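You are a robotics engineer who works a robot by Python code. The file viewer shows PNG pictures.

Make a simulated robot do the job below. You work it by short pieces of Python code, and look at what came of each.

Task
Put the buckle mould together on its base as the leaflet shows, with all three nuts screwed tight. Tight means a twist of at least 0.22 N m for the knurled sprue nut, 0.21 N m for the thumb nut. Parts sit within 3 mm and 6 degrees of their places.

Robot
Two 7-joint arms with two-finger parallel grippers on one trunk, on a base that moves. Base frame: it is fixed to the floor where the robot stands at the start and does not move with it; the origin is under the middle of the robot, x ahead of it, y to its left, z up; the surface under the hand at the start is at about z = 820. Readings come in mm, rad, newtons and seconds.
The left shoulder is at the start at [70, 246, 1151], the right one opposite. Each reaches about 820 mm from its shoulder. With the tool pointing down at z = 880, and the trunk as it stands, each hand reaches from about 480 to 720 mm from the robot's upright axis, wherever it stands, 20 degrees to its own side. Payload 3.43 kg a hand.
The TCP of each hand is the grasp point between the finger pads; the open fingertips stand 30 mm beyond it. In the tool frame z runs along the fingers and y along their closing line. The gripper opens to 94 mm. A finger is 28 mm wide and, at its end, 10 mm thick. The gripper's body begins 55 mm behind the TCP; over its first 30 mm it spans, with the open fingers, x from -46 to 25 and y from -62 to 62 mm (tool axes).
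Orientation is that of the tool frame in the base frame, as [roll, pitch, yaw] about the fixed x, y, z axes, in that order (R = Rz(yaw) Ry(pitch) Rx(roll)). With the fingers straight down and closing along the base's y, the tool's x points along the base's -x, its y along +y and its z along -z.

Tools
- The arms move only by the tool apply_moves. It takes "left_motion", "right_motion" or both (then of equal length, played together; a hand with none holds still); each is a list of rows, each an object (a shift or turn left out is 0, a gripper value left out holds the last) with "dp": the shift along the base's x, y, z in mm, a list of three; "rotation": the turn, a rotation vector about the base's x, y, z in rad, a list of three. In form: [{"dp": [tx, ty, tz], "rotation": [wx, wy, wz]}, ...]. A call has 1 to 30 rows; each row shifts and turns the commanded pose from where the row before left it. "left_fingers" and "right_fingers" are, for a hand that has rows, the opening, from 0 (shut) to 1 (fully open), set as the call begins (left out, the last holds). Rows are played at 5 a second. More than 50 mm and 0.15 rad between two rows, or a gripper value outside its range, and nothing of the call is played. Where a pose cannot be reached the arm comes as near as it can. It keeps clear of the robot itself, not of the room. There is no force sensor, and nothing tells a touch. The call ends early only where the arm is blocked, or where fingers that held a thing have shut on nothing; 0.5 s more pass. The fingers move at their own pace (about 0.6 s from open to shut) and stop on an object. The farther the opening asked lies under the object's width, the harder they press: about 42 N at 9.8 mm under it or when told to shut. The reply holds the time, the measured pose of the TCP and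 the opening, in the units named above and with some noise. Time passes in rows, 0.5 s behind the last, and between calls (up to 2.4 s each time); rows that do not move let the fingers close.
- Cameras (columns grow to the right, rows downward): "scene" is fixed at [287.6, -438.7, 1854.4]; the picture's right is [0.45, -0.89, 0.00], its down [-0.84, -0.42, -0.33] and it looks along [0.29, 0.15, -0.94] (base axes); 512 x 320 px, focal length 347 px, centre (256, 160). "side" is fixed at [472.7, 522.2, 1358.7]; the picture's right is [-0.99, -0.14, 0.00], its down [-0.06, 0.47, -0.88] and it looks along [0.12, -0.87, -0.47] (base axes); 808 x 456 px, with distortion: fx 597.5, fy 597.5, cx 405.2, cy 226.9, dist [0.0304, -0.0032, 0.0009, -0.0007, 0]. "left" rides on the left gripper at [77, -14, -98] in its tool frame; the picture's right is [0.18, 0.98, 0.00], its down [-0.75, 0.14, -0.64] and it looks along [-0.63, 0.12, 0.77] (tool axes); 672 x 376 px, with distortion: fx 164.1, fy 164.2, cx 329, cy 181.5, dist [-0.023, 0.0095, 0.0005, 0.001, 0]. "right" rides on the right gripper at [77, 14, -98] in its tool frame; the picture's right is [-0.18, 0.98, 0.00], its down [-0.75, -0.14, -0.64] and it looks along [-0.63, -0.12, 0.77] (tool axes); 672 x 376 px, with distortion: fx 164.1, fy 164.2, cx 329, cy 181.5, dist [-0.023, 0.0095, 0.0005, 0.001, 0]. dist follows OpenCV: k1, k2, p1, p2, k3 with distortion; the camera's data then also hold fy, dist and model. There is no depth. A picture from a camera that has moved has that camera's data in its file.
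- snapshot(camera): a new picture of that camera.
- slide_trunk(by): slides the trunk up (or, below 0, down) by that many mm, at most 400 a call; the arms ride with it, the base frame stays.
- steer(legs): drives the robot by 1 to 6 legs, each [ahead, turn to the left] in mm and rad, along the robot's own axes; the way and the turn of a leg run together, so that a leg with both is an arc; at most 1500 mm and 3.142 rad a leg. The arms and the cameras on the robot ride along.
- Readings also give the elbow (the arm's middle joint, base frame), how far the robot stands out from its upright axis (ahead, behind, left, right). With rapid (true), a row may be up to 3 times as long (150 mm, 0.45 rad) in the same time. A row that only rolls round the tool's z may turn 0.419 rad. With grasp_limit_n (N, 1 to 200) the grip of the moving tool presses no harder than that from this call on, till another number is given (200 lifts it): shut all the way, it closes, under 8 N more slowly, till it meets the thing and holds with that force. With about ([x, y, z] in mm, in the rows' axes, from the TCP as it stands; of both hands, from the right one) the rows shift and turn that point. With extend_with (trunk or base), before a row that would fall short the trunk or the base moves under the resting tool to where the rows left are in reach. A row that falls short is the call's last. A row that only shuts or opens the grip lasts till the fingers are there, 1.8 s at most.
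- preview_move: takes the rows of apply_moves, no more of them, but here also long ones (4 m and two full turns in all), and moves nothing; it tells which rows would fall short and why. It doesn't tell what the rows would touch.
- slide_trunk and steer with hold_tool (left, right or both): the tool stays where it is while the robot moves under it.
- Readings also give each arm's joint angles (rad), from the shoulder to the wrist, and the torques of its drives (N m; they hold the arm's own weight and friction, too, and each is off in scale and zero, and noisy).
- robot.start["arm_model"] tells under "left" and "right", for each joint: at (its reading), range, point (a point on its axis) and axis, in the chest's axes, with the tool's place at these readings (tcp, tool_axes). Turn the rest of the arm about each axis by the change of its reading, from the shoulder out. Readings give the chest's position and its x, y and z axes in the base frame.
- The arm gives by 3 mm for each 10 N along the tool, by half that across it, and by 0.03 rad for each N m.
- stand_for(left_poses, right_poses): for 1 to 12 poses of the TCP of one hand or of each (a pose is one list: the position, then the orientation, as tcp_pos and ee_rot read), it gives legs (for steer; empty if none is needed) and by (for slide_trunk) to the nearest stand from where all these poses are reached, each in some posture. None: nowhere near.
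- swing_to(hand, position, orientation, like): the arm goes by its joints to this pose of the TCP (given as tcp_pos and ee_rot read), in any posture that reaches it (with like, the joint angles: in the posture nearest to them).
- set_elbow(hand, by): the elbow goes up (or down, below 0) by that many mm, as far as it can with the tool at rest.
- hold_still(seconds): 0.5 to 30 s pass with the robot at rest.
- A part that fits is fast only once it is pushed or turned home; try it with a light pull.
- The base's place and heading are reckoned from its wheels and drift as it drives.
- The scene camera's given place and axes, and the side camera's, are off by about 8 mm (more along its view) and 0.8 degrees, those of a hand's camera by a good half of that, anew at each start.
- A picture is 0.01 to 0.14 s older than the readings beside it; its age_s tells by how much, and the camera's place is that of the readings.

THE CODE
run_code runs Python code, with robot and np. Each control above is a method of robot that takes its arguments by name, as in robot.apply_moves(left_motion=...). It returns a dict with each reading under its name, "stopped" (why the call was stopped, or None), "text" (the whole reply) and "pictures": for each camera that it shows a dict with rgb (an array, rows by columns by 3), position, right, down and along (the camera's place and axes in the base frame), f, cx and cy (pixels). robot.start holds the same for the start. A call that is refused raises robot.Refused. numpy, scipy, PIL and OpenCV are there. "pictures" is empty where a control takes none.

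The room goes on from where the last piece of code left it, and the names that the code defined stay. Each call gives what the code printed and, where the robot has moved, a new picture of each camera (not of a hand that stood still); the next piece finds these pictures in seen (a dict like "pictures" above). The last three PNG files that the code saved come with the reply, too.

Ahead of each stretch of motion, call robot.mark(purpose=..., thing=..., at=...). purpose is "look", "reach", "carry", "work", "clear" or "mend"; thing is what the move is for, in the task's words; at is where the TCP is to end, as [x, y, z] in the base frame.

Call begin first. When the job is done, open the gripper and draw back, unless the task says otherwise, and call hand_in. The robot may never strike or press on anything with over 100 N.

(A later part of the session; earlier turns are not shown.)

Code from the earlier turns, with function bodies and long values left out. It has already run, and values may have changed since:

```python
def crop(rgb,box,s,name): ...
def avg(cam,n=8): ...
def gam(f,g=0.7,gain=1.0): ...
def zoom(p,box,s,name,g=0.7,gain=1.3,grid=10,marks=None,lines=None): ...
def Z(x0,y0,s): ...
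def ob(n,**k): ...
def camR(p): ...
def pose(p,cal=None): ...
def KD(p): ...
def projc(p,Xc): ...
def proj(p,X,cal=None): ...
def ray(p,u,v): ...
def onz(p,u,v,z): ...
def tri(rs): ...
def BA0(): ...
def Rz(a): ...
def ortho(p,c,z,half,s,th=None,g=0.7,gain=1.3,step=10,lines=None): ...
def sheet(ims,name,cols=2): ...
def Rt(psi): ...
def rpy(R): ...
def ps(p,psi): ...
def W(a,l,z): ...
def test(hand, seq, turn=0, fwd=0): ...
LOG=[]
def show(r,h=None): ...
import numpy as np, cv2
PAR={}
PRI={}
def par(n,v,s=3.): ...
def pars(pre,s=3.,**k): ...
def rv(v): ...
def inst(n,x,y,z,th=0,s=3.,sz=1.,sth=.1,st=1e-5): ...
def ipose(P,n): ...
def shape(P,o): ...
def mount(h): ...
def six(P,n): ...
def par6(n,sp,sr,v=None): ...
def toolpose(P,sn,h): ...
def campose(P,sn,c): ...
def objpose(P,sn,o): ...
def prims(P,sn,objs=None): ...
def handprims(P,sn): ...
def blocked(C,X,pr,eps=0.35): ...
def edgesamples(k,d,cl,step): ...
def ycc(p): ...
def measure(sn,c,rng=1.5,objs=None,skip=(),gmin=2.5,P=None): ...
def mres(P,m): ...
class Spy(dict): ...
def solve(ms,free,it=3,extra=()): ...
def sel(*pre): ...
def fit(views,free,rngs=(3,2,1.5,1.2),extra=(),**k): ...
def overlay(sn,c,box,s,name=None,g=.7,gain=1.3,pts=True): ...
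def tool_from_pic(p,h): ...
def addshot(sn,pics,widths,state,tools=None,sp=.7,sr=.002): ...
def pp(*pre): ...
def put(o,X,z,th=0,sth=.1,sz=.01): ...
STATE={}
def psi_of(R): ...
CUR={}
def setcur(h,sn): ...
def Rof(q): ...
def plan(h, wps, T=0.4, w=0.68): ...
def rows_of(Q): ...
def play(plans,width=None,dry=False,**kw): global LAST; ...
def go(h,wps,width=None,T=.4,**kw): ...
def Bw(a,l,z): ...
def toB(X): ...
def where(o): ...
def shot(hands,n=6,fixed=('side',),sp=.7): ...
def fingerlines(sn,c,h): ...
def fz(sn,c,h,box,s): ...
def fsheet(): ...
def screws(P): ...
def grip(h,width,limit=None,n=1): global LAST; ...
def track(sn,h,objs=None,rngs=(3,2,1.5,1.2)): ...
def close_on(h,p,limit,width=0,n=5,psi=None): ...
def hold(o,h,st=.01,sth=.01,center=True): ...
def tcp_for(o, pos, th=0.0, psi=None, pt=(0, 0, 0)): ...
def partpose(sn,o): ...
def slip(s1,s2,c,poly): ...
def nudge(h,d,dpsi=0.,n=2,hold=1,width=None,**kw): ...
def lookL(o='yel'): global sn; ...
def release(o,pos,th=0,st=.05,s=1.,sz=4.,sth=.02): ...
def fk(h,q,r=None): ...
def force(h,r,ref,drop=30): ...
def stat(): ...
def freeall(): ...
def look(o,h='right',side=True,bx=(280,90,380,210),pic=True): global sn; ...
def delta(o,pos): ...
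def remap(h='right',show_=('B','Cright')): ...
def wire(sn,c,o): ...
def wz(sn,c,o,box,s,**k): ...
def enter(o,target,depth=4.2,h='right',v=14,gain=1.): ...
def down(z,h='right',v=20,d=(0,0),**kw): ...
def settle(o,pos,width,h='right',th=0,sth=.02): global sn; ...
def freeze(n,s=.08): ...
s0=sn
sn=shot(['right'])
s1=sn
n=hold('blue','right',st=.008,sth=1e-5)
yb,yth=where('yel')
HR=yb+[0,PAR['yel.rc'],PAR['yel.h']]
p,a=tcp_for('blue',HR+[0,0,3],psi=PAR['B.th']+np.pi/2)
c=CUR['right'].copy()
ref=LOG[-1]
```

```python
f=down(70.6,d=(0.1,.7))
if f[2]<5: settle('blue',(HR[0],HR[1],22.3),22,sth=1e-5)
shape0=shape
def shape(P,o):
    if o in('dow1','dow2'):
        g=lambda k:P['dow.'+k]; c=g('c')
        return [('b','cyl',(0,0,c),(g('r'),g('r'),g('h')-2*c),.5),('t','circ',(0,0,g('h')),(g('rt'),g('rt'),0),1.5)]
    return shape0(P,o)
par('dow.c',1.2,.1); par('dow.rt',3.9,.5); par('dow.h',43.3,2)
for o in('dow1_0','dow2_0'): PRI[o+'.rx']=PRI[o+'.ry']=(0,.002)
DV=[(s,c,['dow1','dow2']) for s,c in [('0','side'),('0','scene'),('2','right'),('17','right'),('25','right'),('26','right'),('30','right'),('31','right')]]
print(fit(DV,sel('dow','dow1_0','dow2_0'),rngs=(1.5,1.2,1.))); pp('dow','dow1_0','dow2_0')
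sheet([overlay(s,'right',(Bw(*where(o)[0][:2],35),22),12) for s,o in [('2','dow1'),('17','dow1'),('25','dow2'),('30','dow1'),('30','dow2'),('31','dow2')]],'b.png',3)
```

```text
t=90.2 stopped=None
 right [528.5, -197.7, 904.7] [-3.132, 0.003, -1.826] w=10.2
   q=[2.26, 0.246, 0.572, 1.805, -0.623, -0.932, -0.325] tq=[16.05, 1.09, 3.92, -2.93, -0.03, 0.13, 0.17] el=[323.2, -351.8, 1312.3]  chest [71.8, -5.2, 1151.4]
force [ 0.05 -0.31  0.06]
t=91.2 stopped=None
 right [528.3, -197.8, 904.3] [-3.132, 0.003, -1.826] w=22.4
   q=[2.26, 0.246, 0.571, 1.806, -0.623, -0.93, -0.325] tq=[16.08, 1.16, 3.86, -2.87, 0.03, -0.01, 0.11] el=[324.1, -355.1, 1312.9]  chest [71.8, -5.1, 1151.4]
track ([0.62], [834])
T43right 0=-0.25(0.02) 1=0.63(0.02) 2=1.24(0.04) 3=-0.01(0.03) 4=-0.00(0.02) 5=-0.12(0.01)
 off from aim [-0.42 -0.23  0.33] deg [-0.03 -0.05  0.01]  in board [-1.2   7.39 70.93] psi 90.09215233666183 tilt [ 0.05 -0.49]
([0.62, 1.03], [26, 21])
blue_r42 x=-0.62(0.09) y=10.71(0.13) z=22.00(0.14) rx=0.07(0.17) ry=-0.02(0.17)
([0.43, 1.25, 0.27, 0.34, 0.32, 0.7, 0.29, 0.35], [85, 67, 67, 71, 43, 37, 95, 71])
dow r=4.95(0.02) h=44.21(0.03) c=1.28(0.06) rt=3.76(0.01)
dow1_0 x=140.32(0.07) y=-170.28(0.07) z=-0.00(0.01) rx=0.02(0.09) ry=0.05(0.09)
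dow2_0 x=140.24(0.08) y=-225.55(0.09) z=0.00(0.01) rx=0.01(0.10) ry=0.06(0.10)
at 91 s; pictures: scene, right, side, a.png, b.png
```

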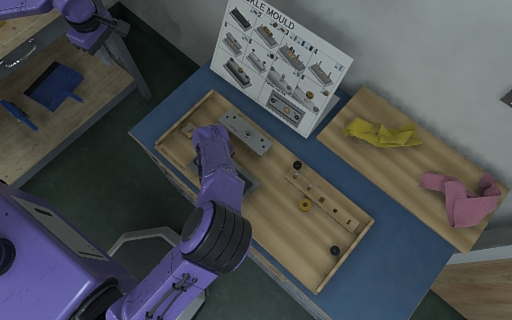

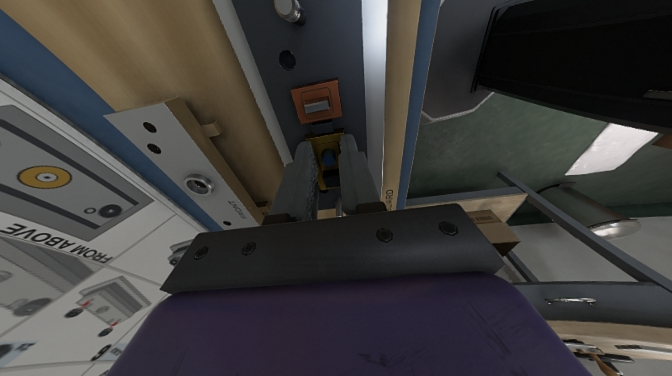

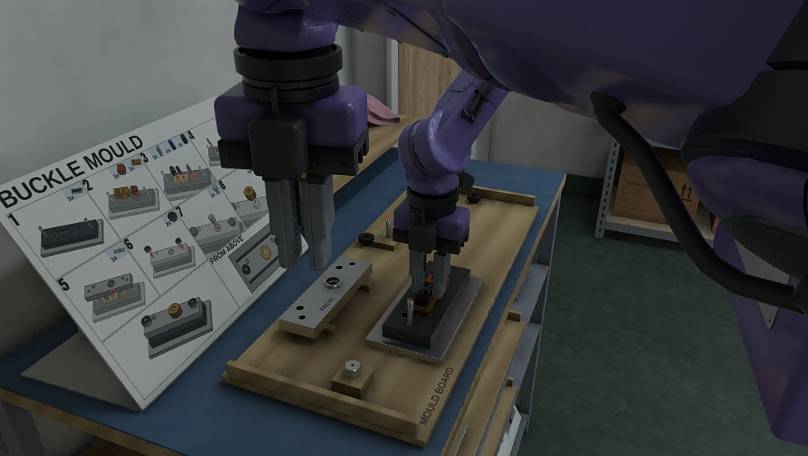

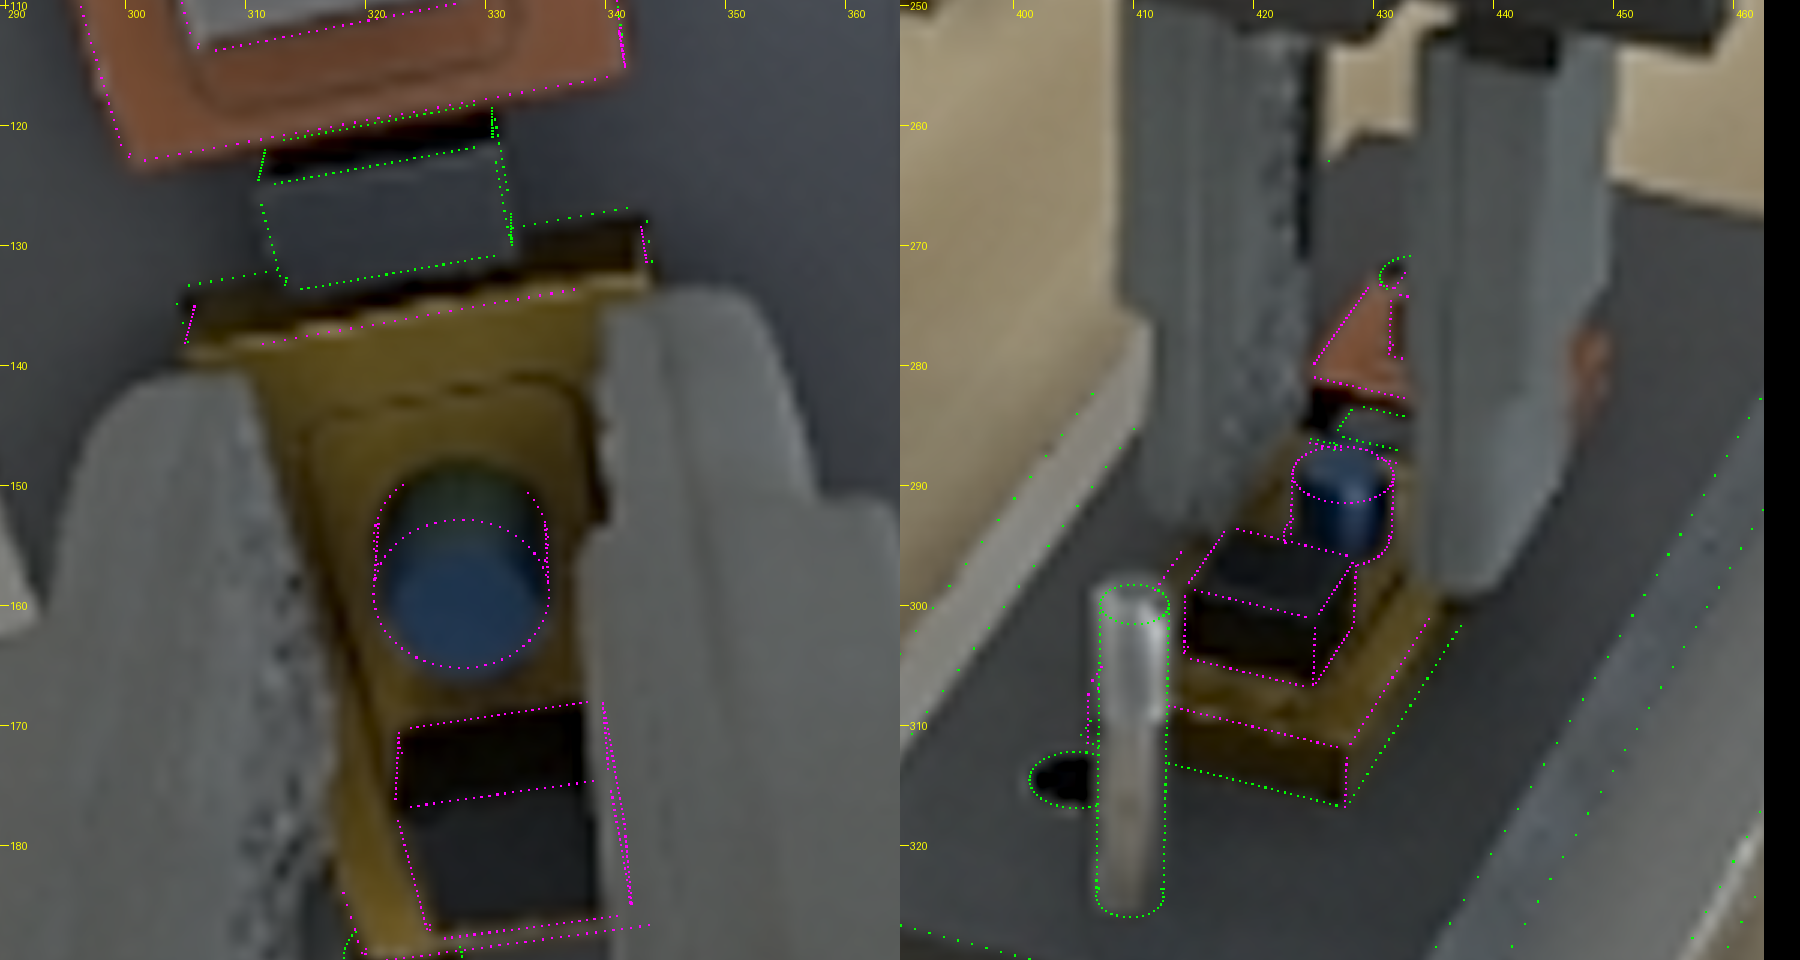

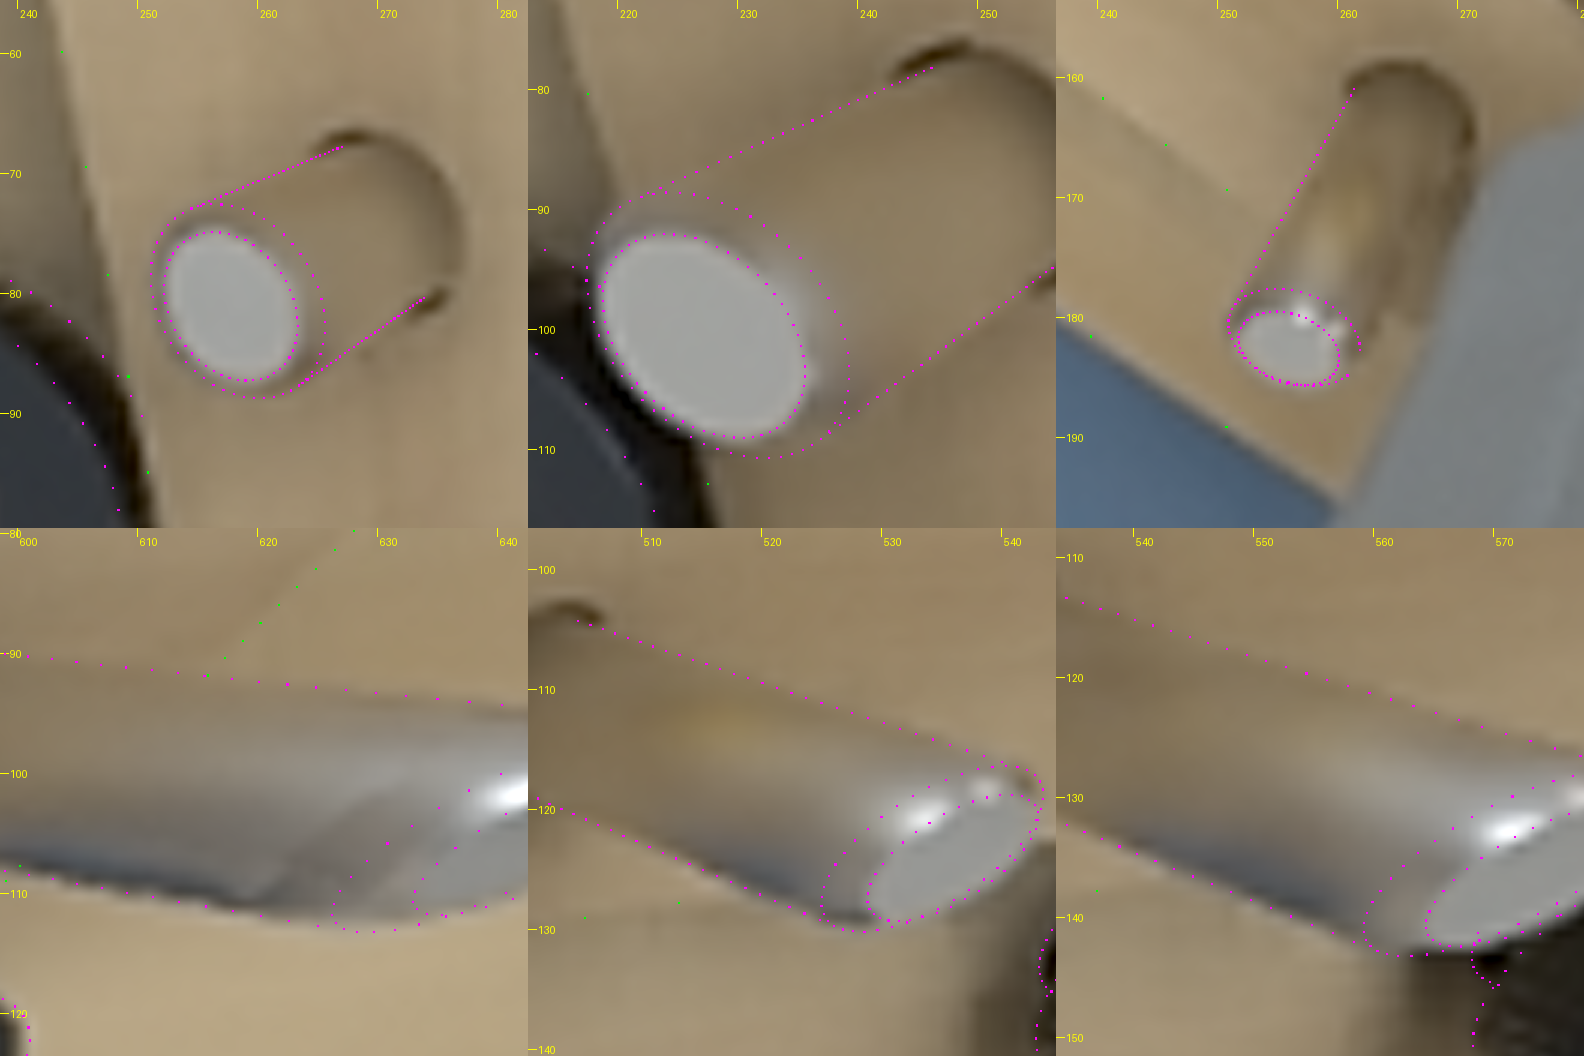

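```python
inst(STATE['blue'][1],-.5,11.3,22.5,0,s=.3,sz=1,sth=1e-5)
b,th=where('dow1'); a=PAR['B.th']+np.pi/2; g=Bw(b[0],b[1],61.5)-Rz(a)@[5.3,0,0]
robot.mark(purpose='reach',thing='first dowel pin',at=list(g))
c=CUR['right'].copy()
go('right',[(c[:3]+[0,0,22],None,70),(Bw(35,-25,112),a,130),(g+[0,0,38],a,170),(g+[0,0,15],a,70),(g,a,35)])
sn=shot(['right'],fixed=('side',)); track(sn,'right'); s0=sn
e=(g-CUR['right'][:3])@Rz(a); print('err',e)
print(fit([(sn,'side',['blade','red','yel','black','blue'])],sel(*[STATE[o][1] for o in['blade','black','blue','yel','red']]))); pp(*[STATE[o][1] for o in['blade','black','blue','yel','red']])
sheet([overlay(sn,'right',(290,110,365,190),11),overlay(sn,'side',(365,200,470,330),7)],'a.png')
```

```text
t=94.6 stopped=None
 right [619.1, -411.6, 894.1] [3.136, 0.004, -1.827] w=22.4
   q=[2.004, 0.531, 0.552, 1.229, -0.515, -1.232, -0.841] tq=[19.41, -1.92, 4.33, -3.4, 0.05, 0.04, 0.06] el=[319.9, -432.0, 1236.1]  chest [71.8, -5.2, 1150.9]
track ([0.59], [372])
T44right 0=0.27(0.03) 1=0.46(0.03) 2=0.33(0.06) 3=-0.01(0.03) 4=0.11(0.03) 5=-0.12(0.02)
 off from aim [-0.04 -1.48 -1.22] deg [0.11 0.22 0.39]  in board [ 140.66 -177.02   60.28] psi 90.10987637678434 tilt [0.22 0.39]
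err [1.44 0.34 1.22]
([0.49], [222])
blade_r36 x=-0.59(0.14) y=-31.58(0.28) z=23.02(0.23) th=0.12(0.56)
black_r28 x=-0.62(0.17) y=34.47(0.38) z=22.98(0.31) th=-0.09(0.78) rx=0.03(0.17) ry=-0.03(0.17)
blue_r42 x=-0.78(0.14) y=11.18(0.28) z=22.62(0.25)
yel_r17 x=-0.64(0.05) y=22.45(0.12) z=22.30(0.01) th=0.39(0.17)
red_r36 x=-0.67(0.08) y=-31.15(0.14) z=22.30(0.01) th=0.50(0.49)
at 95 s; pictures: scene, right, side, a.png
```

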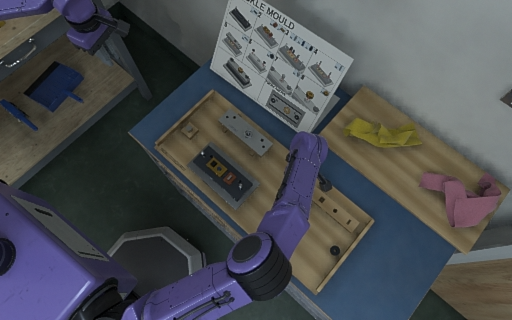

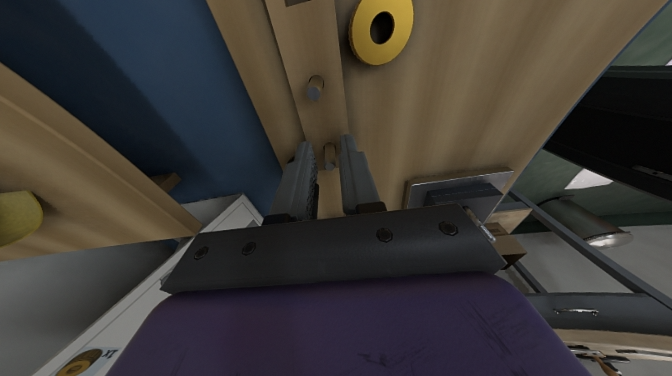

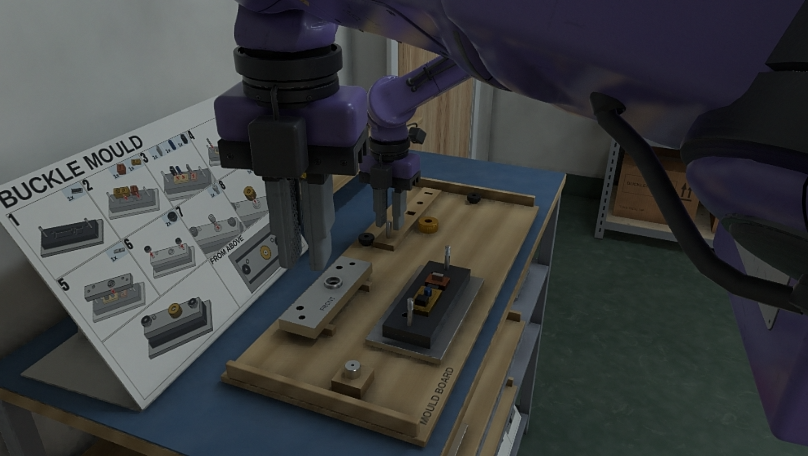

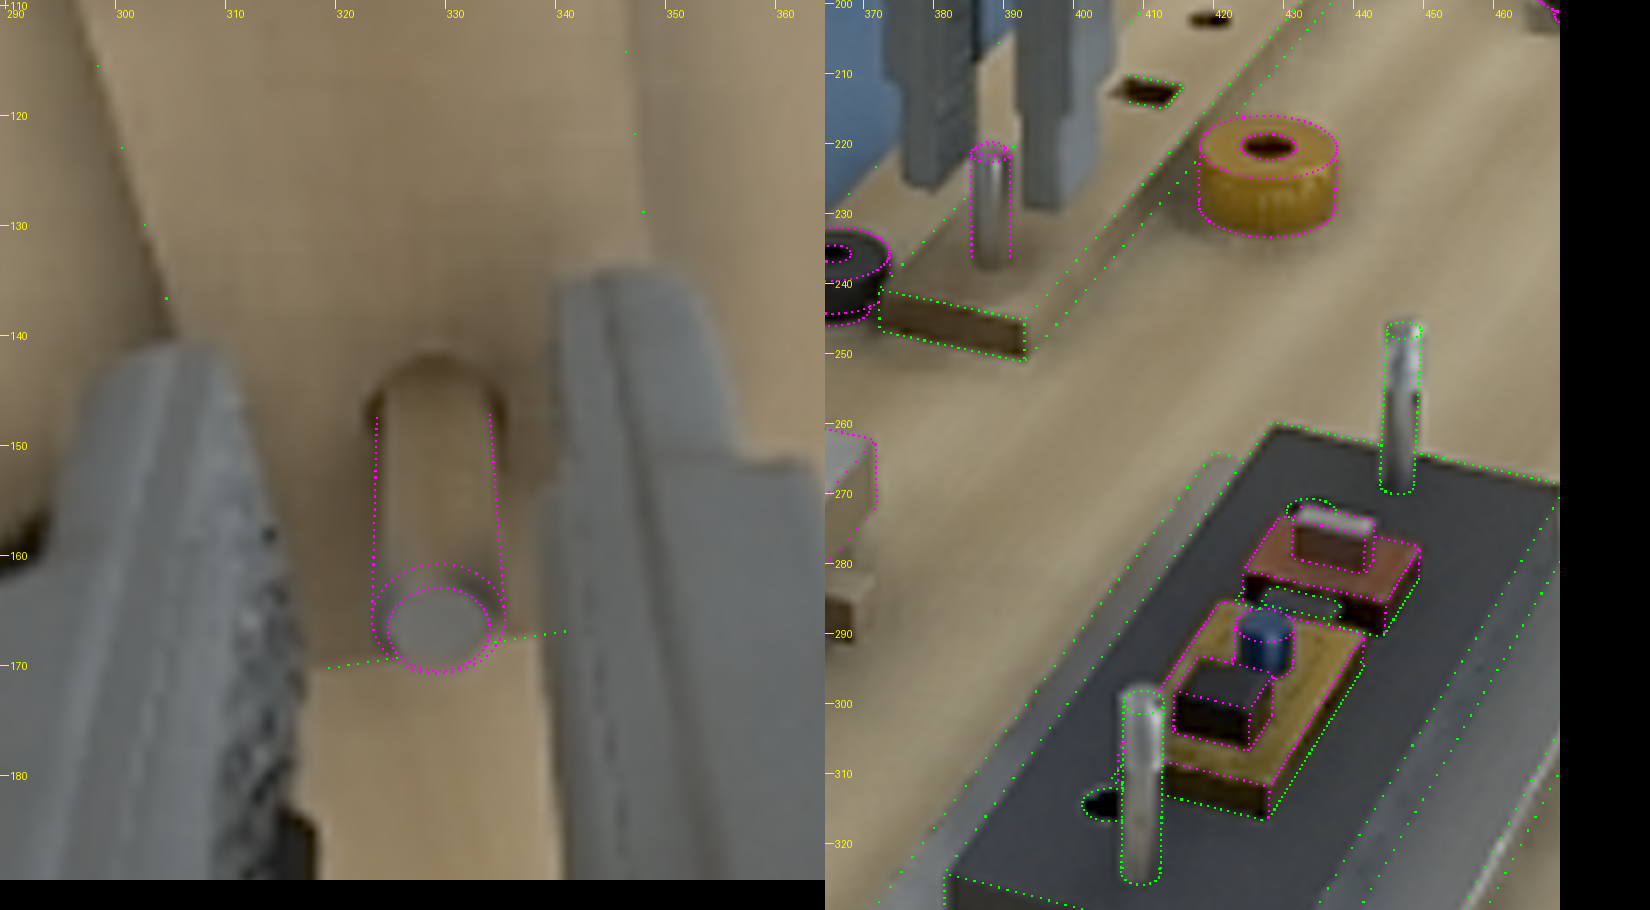

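```python
def grab_pin(o,e,lo,hi):
    global sn,s1,n
    d=(Rz(CUR['right'][3])@e)@Rz(PAR['B.th'])
    nudge('right',d*.6,n=1,hold=2,width=0,grasp_limit_n=200)
    sn=shot(['right']); track(sn,'right',[x for x in stat() if x!=o]); s1=sn
    assert lo<LAST['right_width']<hi
    n=hold(o,'right',st=.008,sth=1e-5); PRI[n+'.y']=(0,.15); PRI[n+'.x']=(PAR[n+'.x'],.5); par(n+'.th',0,1e-5); PRI[n+'.z']=(PAR[n+'.z'],.15); PRI[n+'.rx']=(0,.004)
grab_pin('dow1',e,7,11)
ZT=PAR['blk.zt']; DL=np.array([PAR['d.a'],PAR['d.l'],ZT]); DR=np.array([PAR['d.a2'],-PAR['d.l2'],ZT])
p,a=tcp_for('dow1',DL+[0,-.8,2.5],psi=PAR['B.th']+np.pi/2)
robot.mark(purpose='carry',thing='first dowel pin into the left dowel hole',at=list(p-[0,0,15]))
c=CUR['right'].copy()
go('right',[(c[:3]+[0,0,18],None,35),(c[:3]+[0,0,45],None,80),(Bw(100,-110,120),a,150),(Bw(40,40,118),a,180),(p+[0,0,18],a,80),(p,a,25)])
look('dow1'); ref=LOG[-1]
sheet([wz(s,'right','dow1',(307,124,347,176),15,g=.6,gain=1.6) for s in(s0,s1,sn)],'b.png',3)
```

```text
t=95.3 stopped=None
 right [617.8, -411.0, 894.7] [3.136, 0.004, -1.827] w=8.7
   q=[2.005, 0.527, 0.552, 1.229, -0.513, -1.236, -0.838] tq=[19.75, -3.86, 4.59, -3.32, 0.34, 0.1, 0.17] el=[321.3, -430.4, 1238.7]  chest [71.7, -5.4, 1150.9]
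track ([0.64], [328])
T45right 0=-0.81(0.04) 1=0.26(0.03) 2=0.30(0.07) 3=-0.02(0.03) 4=0.07(0.03) 5=-0.03(0.02)
 off from aim [ 0.29 -0.15  0.09] deg [ 0.04 -0.03 -0.  ]  in board [ 140.77 -176.23   61.1 ] psi 90.15227107721945 tilt [0.19 0.39]
held [  5.86  -0.01 -61.11] -90.15201409127869
t=99.6 stopped=None
 right [553.3, -156.4, 929.7] [-3.141, 0.003, -1.83] w=8.7
   q=[2.232, 0.154, 0.656, 1.66, -0.501, -1.054, -0.297] tq=[16.86, 2.66, 3.76, -3.49, -0.07, 0.07, 0.06] el=[333.4, -326.9, 1308.9]  chest [71.9, -5.2, 1151.7]
([0.86, 0.77], [950, 26])
dow1_h45 x=6.58(0.25) y=-0.22(0.10) z=-60.87(0.10) rx=0.36(0.18) ry=-0.35(0.33)
  dow1 in board [13.28 60.46 34.73] yaw 89.98 axis leans (deg, a l) [ 0.38 -0.28]
 tcp [13.08 53.97 95.61] off aim [-0.82  1.67 -0.31] [-0.02 -0.07  0.04]
at 100 s; pictures: scene, right, side, a.png, b.png
```

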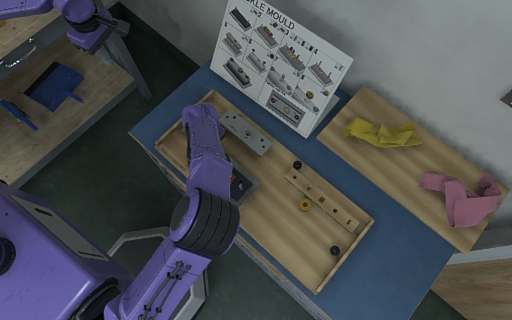

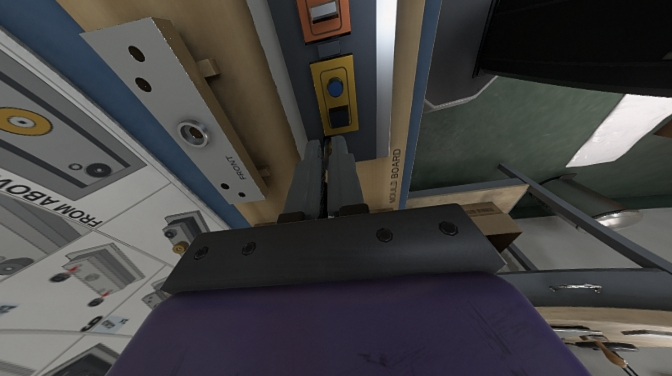

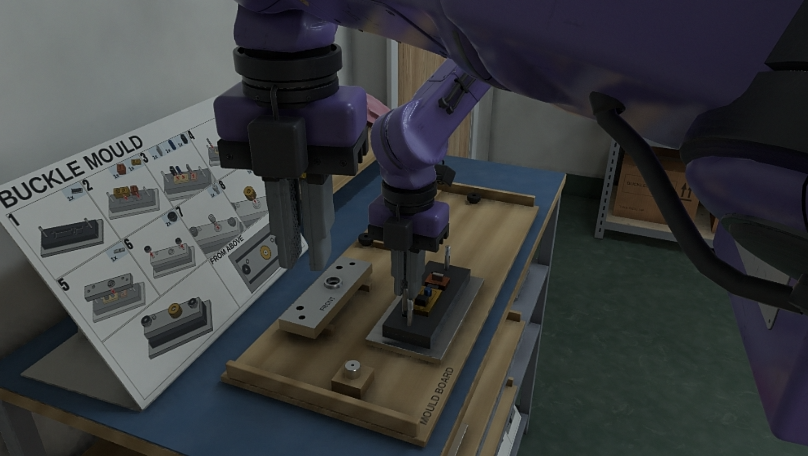

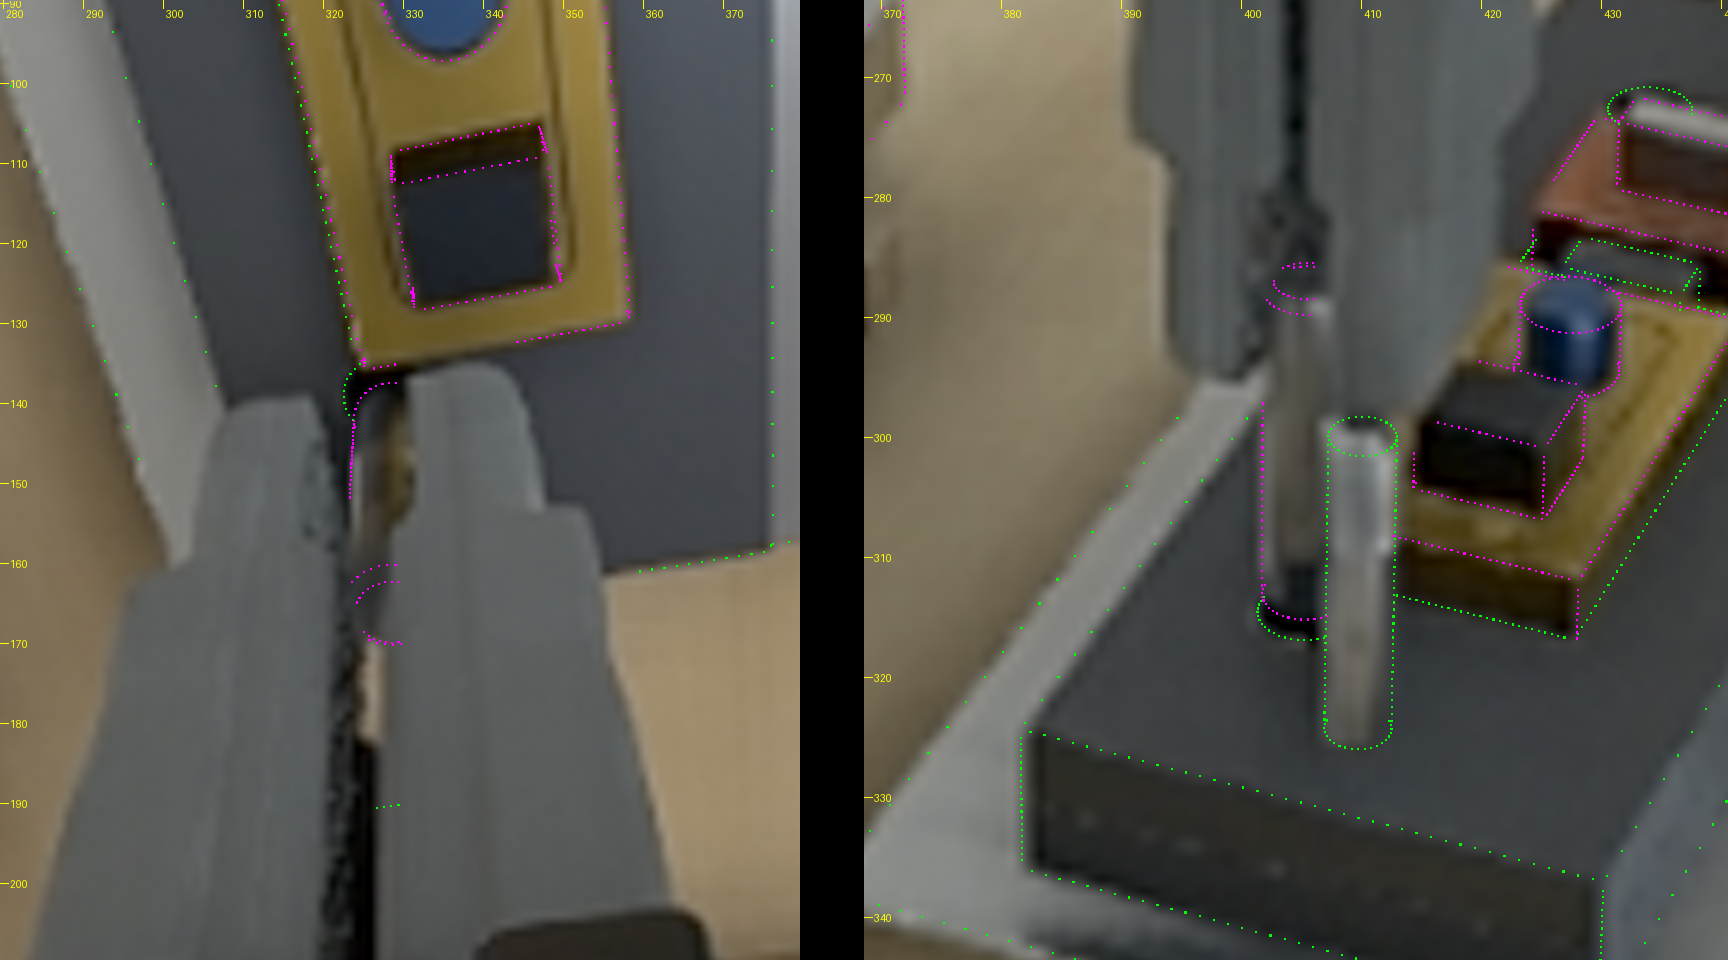

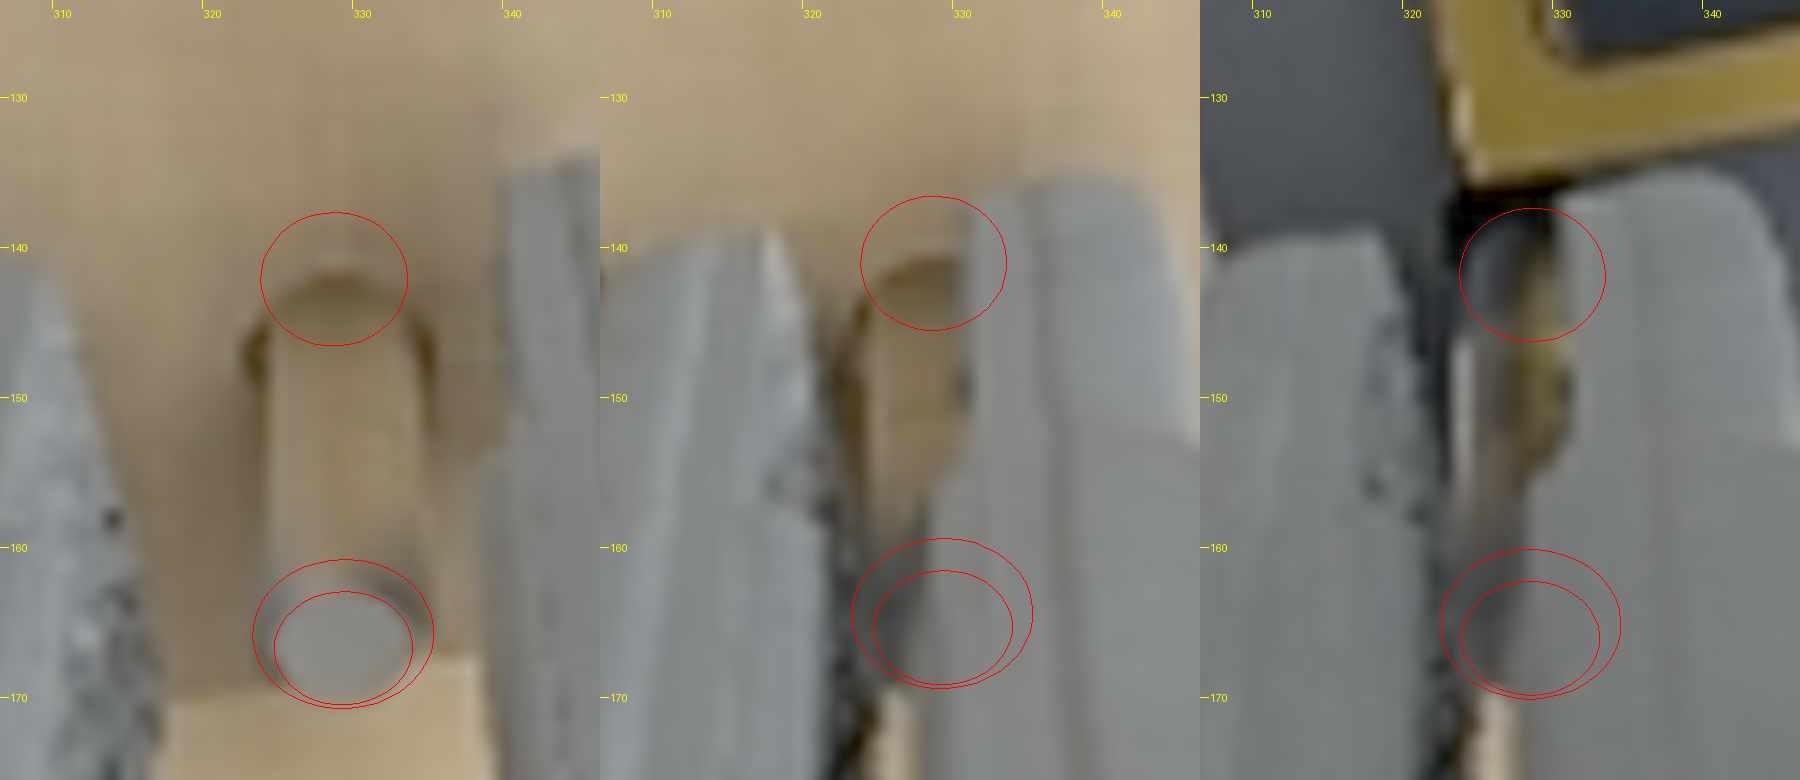

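```python
PAR[n+'.x']=6.2; PAR[n+'.y']=-.1; PAR[n+'.z']=-61.1; freeze(n,.03)
b,f=enter('dow1',DL,depth=4.2,gain=.75,v=8)
```

```text
t=100.9 stopped=None
 right [554.8, -156.1, 924.7] [-3.139, 0.005, -1.83] w=8.7
   q=[2.227, 0.152, 0.651, 1.662, -0.511, -1.04, -0.298] tq=[16.38, 3.42, 3.45, -2.21, 0.22, -0.04, 0.08] el=[336.1, -321.6, 1309.3]  chest [71.9, -5.1, 1151.7]
([0.89, 1.03], [965, 21])
dow1_h45 x=6.21(0.03) y=-0.11(0.03) z=-61.09(0.03) th=-0.00(0.06) rx=0.39(0.06) ry=-0.34(0.06)
  dow1 in board [13.59 59.41 30.24] yaw 89.94 axis leans (deg, a l) [ 0.32 -0.3 ]
 tcp [13.4  53.25 91.33] off aim [-0.25  0.13  2.13] [-0.05  0.01 -0.1 ]
force [2.13 0.37 0.45] depth 2.0640049295356206
at 101 s; pictures: scene, right, side, a.png
```

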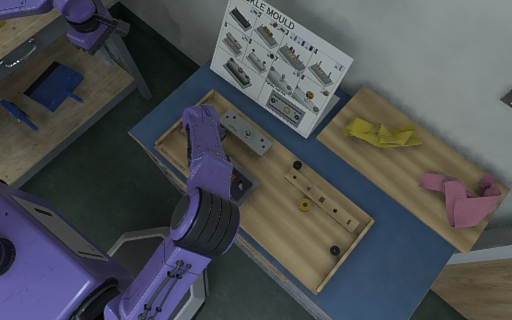

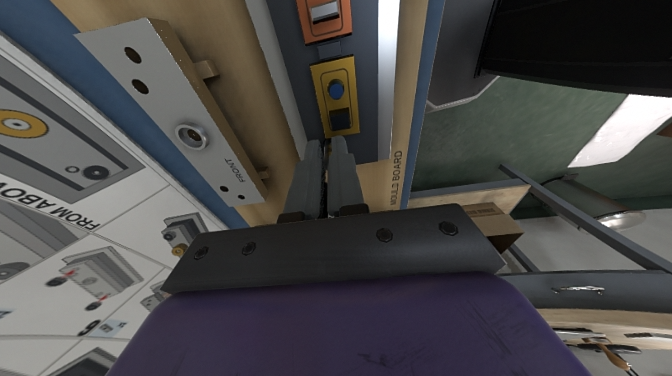

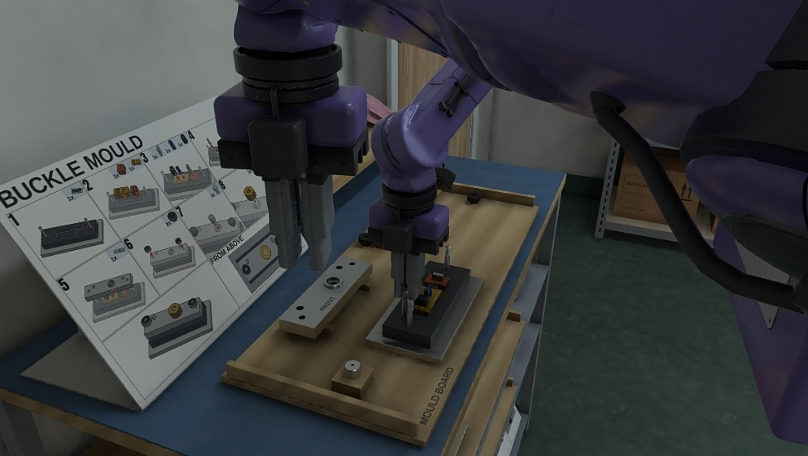

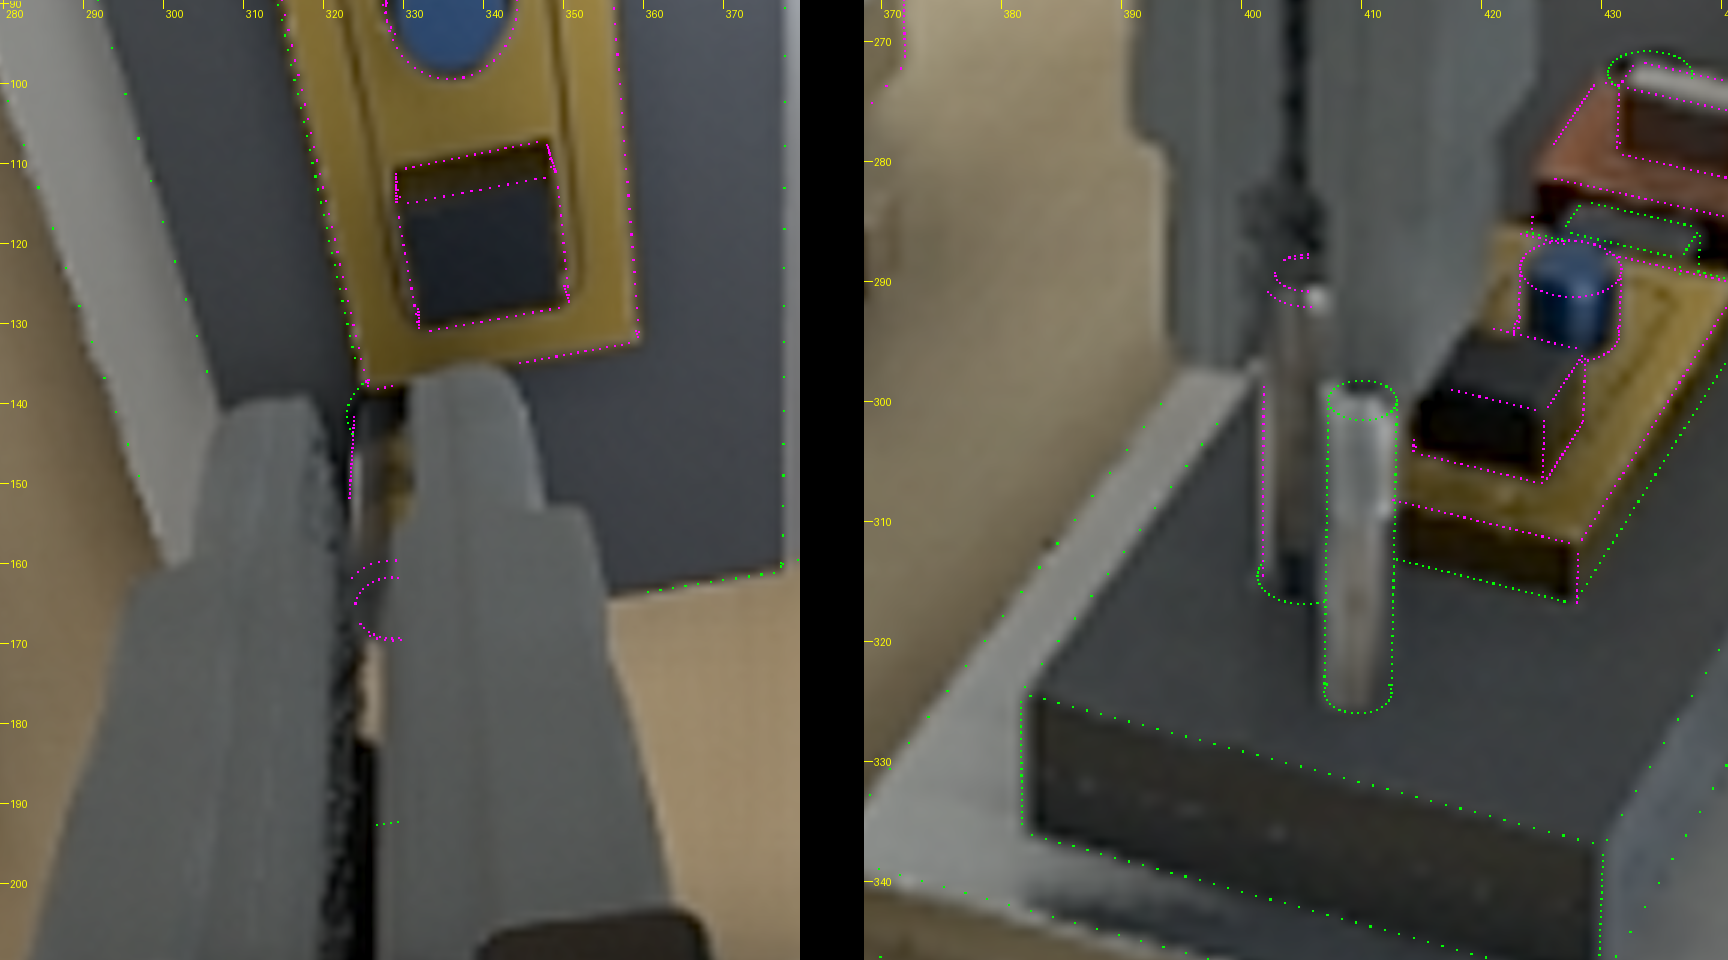

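```python
nudge('right',(1.0,-1.3,-1.0),n=3,hold=1)
b=look('dow1'); print(force('right',LOG[-1],ref))
```

```text
t=101.8 stopped=None
 right [554.5, -158.0, 922.6] [3.141, 0.003, -1.83] w=8.7
   q=[2.22, 0.152, 0.649, 1.655, -0.51, -1.042, -0.304] tq=[16.9, 4.01, 3.87, -3.34, -0.12, 0.01, 0.04] el=[338.7, -326.3, 1307.5]  chest [71.7, -5.0, 1151.7]
([0.92, 0.65], [962, 20])
dow1_h45 x=6.20(0.03) y=-0.12(0.03) z=-61.10(0.03) th=-0.00(0.06) rx=0.38(0.05) ry=-0.36(0.06)
  dow1 in board [14.11 58.59 28.15] yaw 89.96 axis leans (deg, a l) [ 0.48 -0.25]
 tcp [14.1  52.5  89.26] off aim [-0.3   0.55 -1.08] [ 0.03 -0.02  0.18]
[ 0.12  0.49 -0.59]
at 102 s; pictures: scene, side, a.png
```

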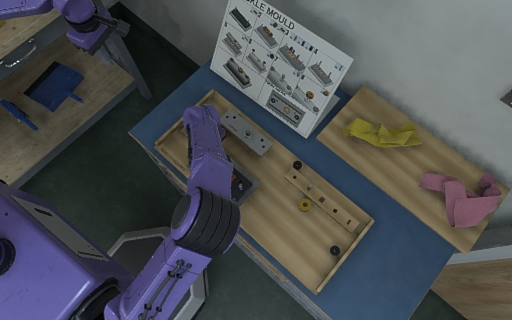

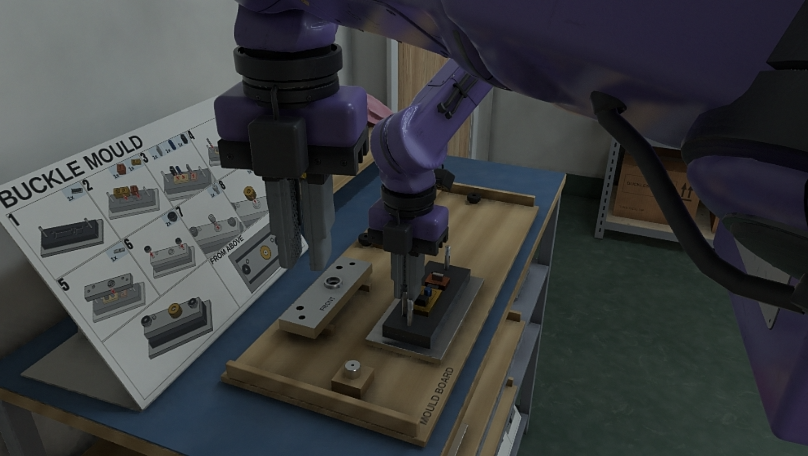

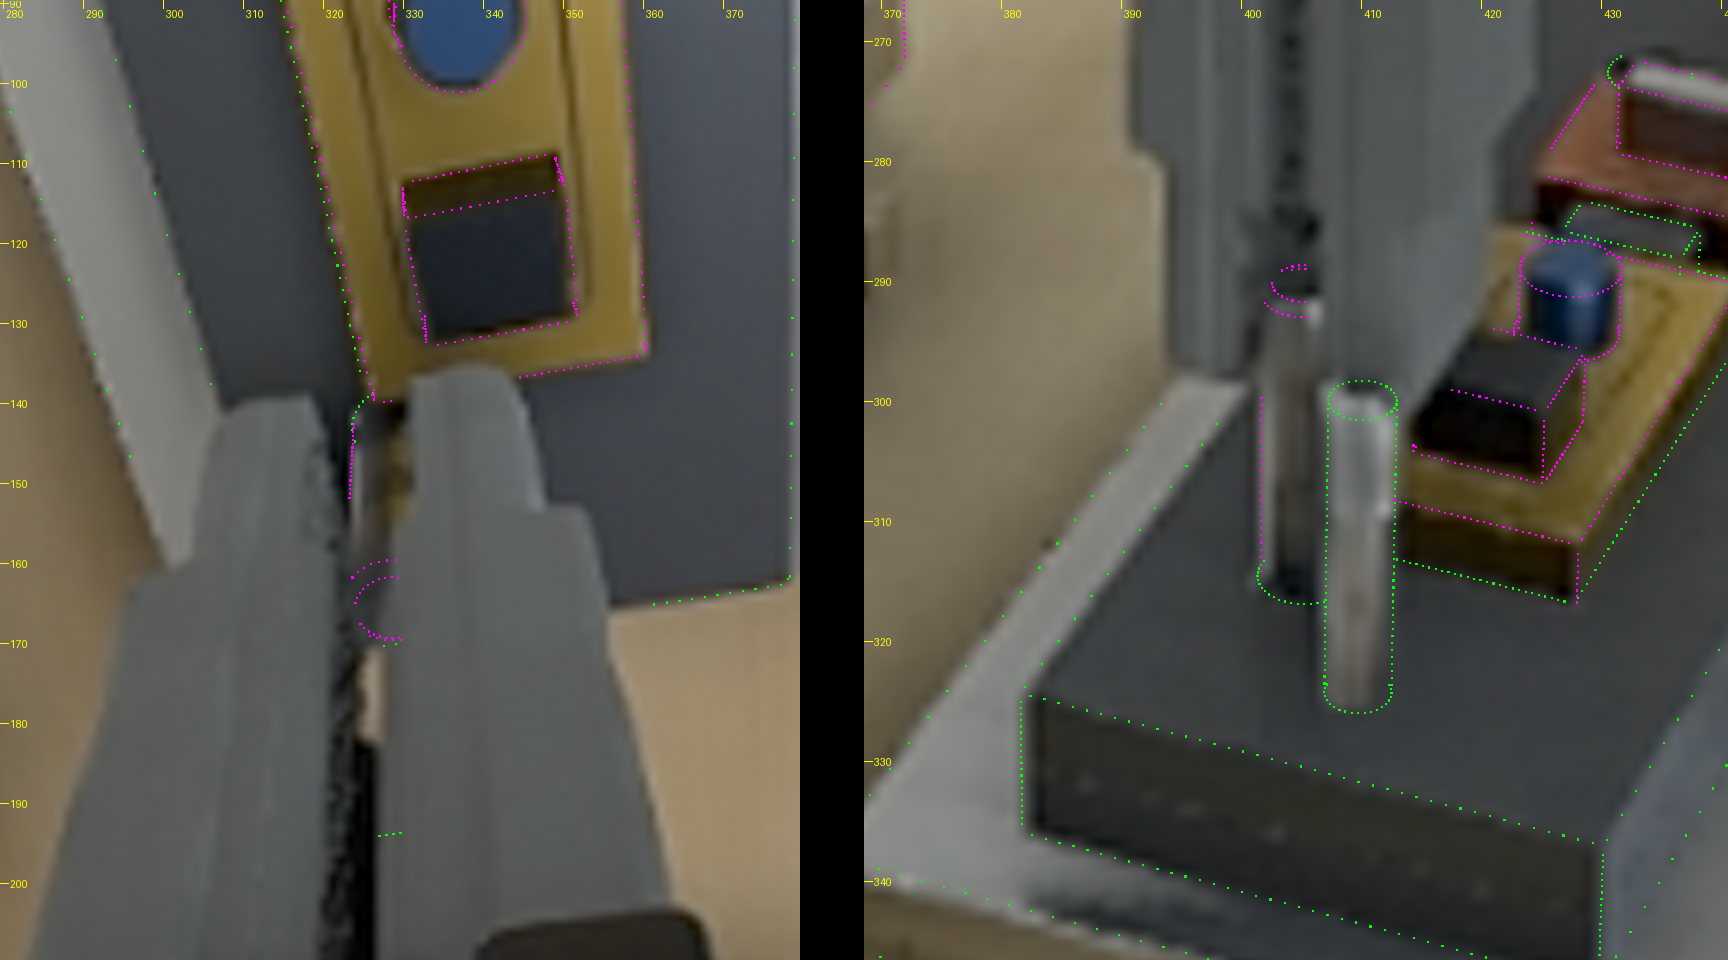

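```python
f=down(81.2,d=(-.2,.3))
settle('dow1',(DL[0],DL[1],14.3),22,sth=1e-5)
```

```text
t=102.8 stopped=None
 right [554.0, -157.9, 916.0] [3.141, 0.003, -1.83] w=8.7
   q=[2.206, 0.145, 0.642, 1.651, -0.518, -1.026, -0.305] tq=[15.95, 2.21, 3.64, -3.25, -0.19, 0.16, 0.1] el=[339.5, -327.1, 1301.3]  chest [71.5, -5.1, 1151.8]
force [-0.68 -0.38  2.47]
t=103.4 stopped=None
 right [554.7, -158.1, 914.6] [-3.141, 0.003, -1.83] w=22.4
   q=[2.204, 0.143, 0.642, 1.651, -0.522, -1.023, -0.304] tq=[17.33, 2.82, 3.97, -3.06, 0.02, 0.01, 0.11] el=[339.5, -327.1, 1301.3]  chest [72.1, -5.1, 1151.6]
track ([0.94], [921])
T49right 0=0.89(0.02) 1=1.28(0.02) 2=0.79(0.04) 3=-0.10(0.02) 4=0.10(0.02) 5=-0.02(0.01)
 off from aim [ 0.81 -0.27  0.11] deg [-0.01  0.03 -0.08]  in board [14.75 52.75 81.31] psi 89.95187729180356 tilt [-0.04  0.05]
([0.8, 0.88], [51, 30])
dow1_r48 x=14.22(0.13) y=58.51(0.16) z=13.08(0.14) rx=0.09(0.16) ry=0.10(0.16)
at 103 s; pictures: scene, right, side, a.png
```

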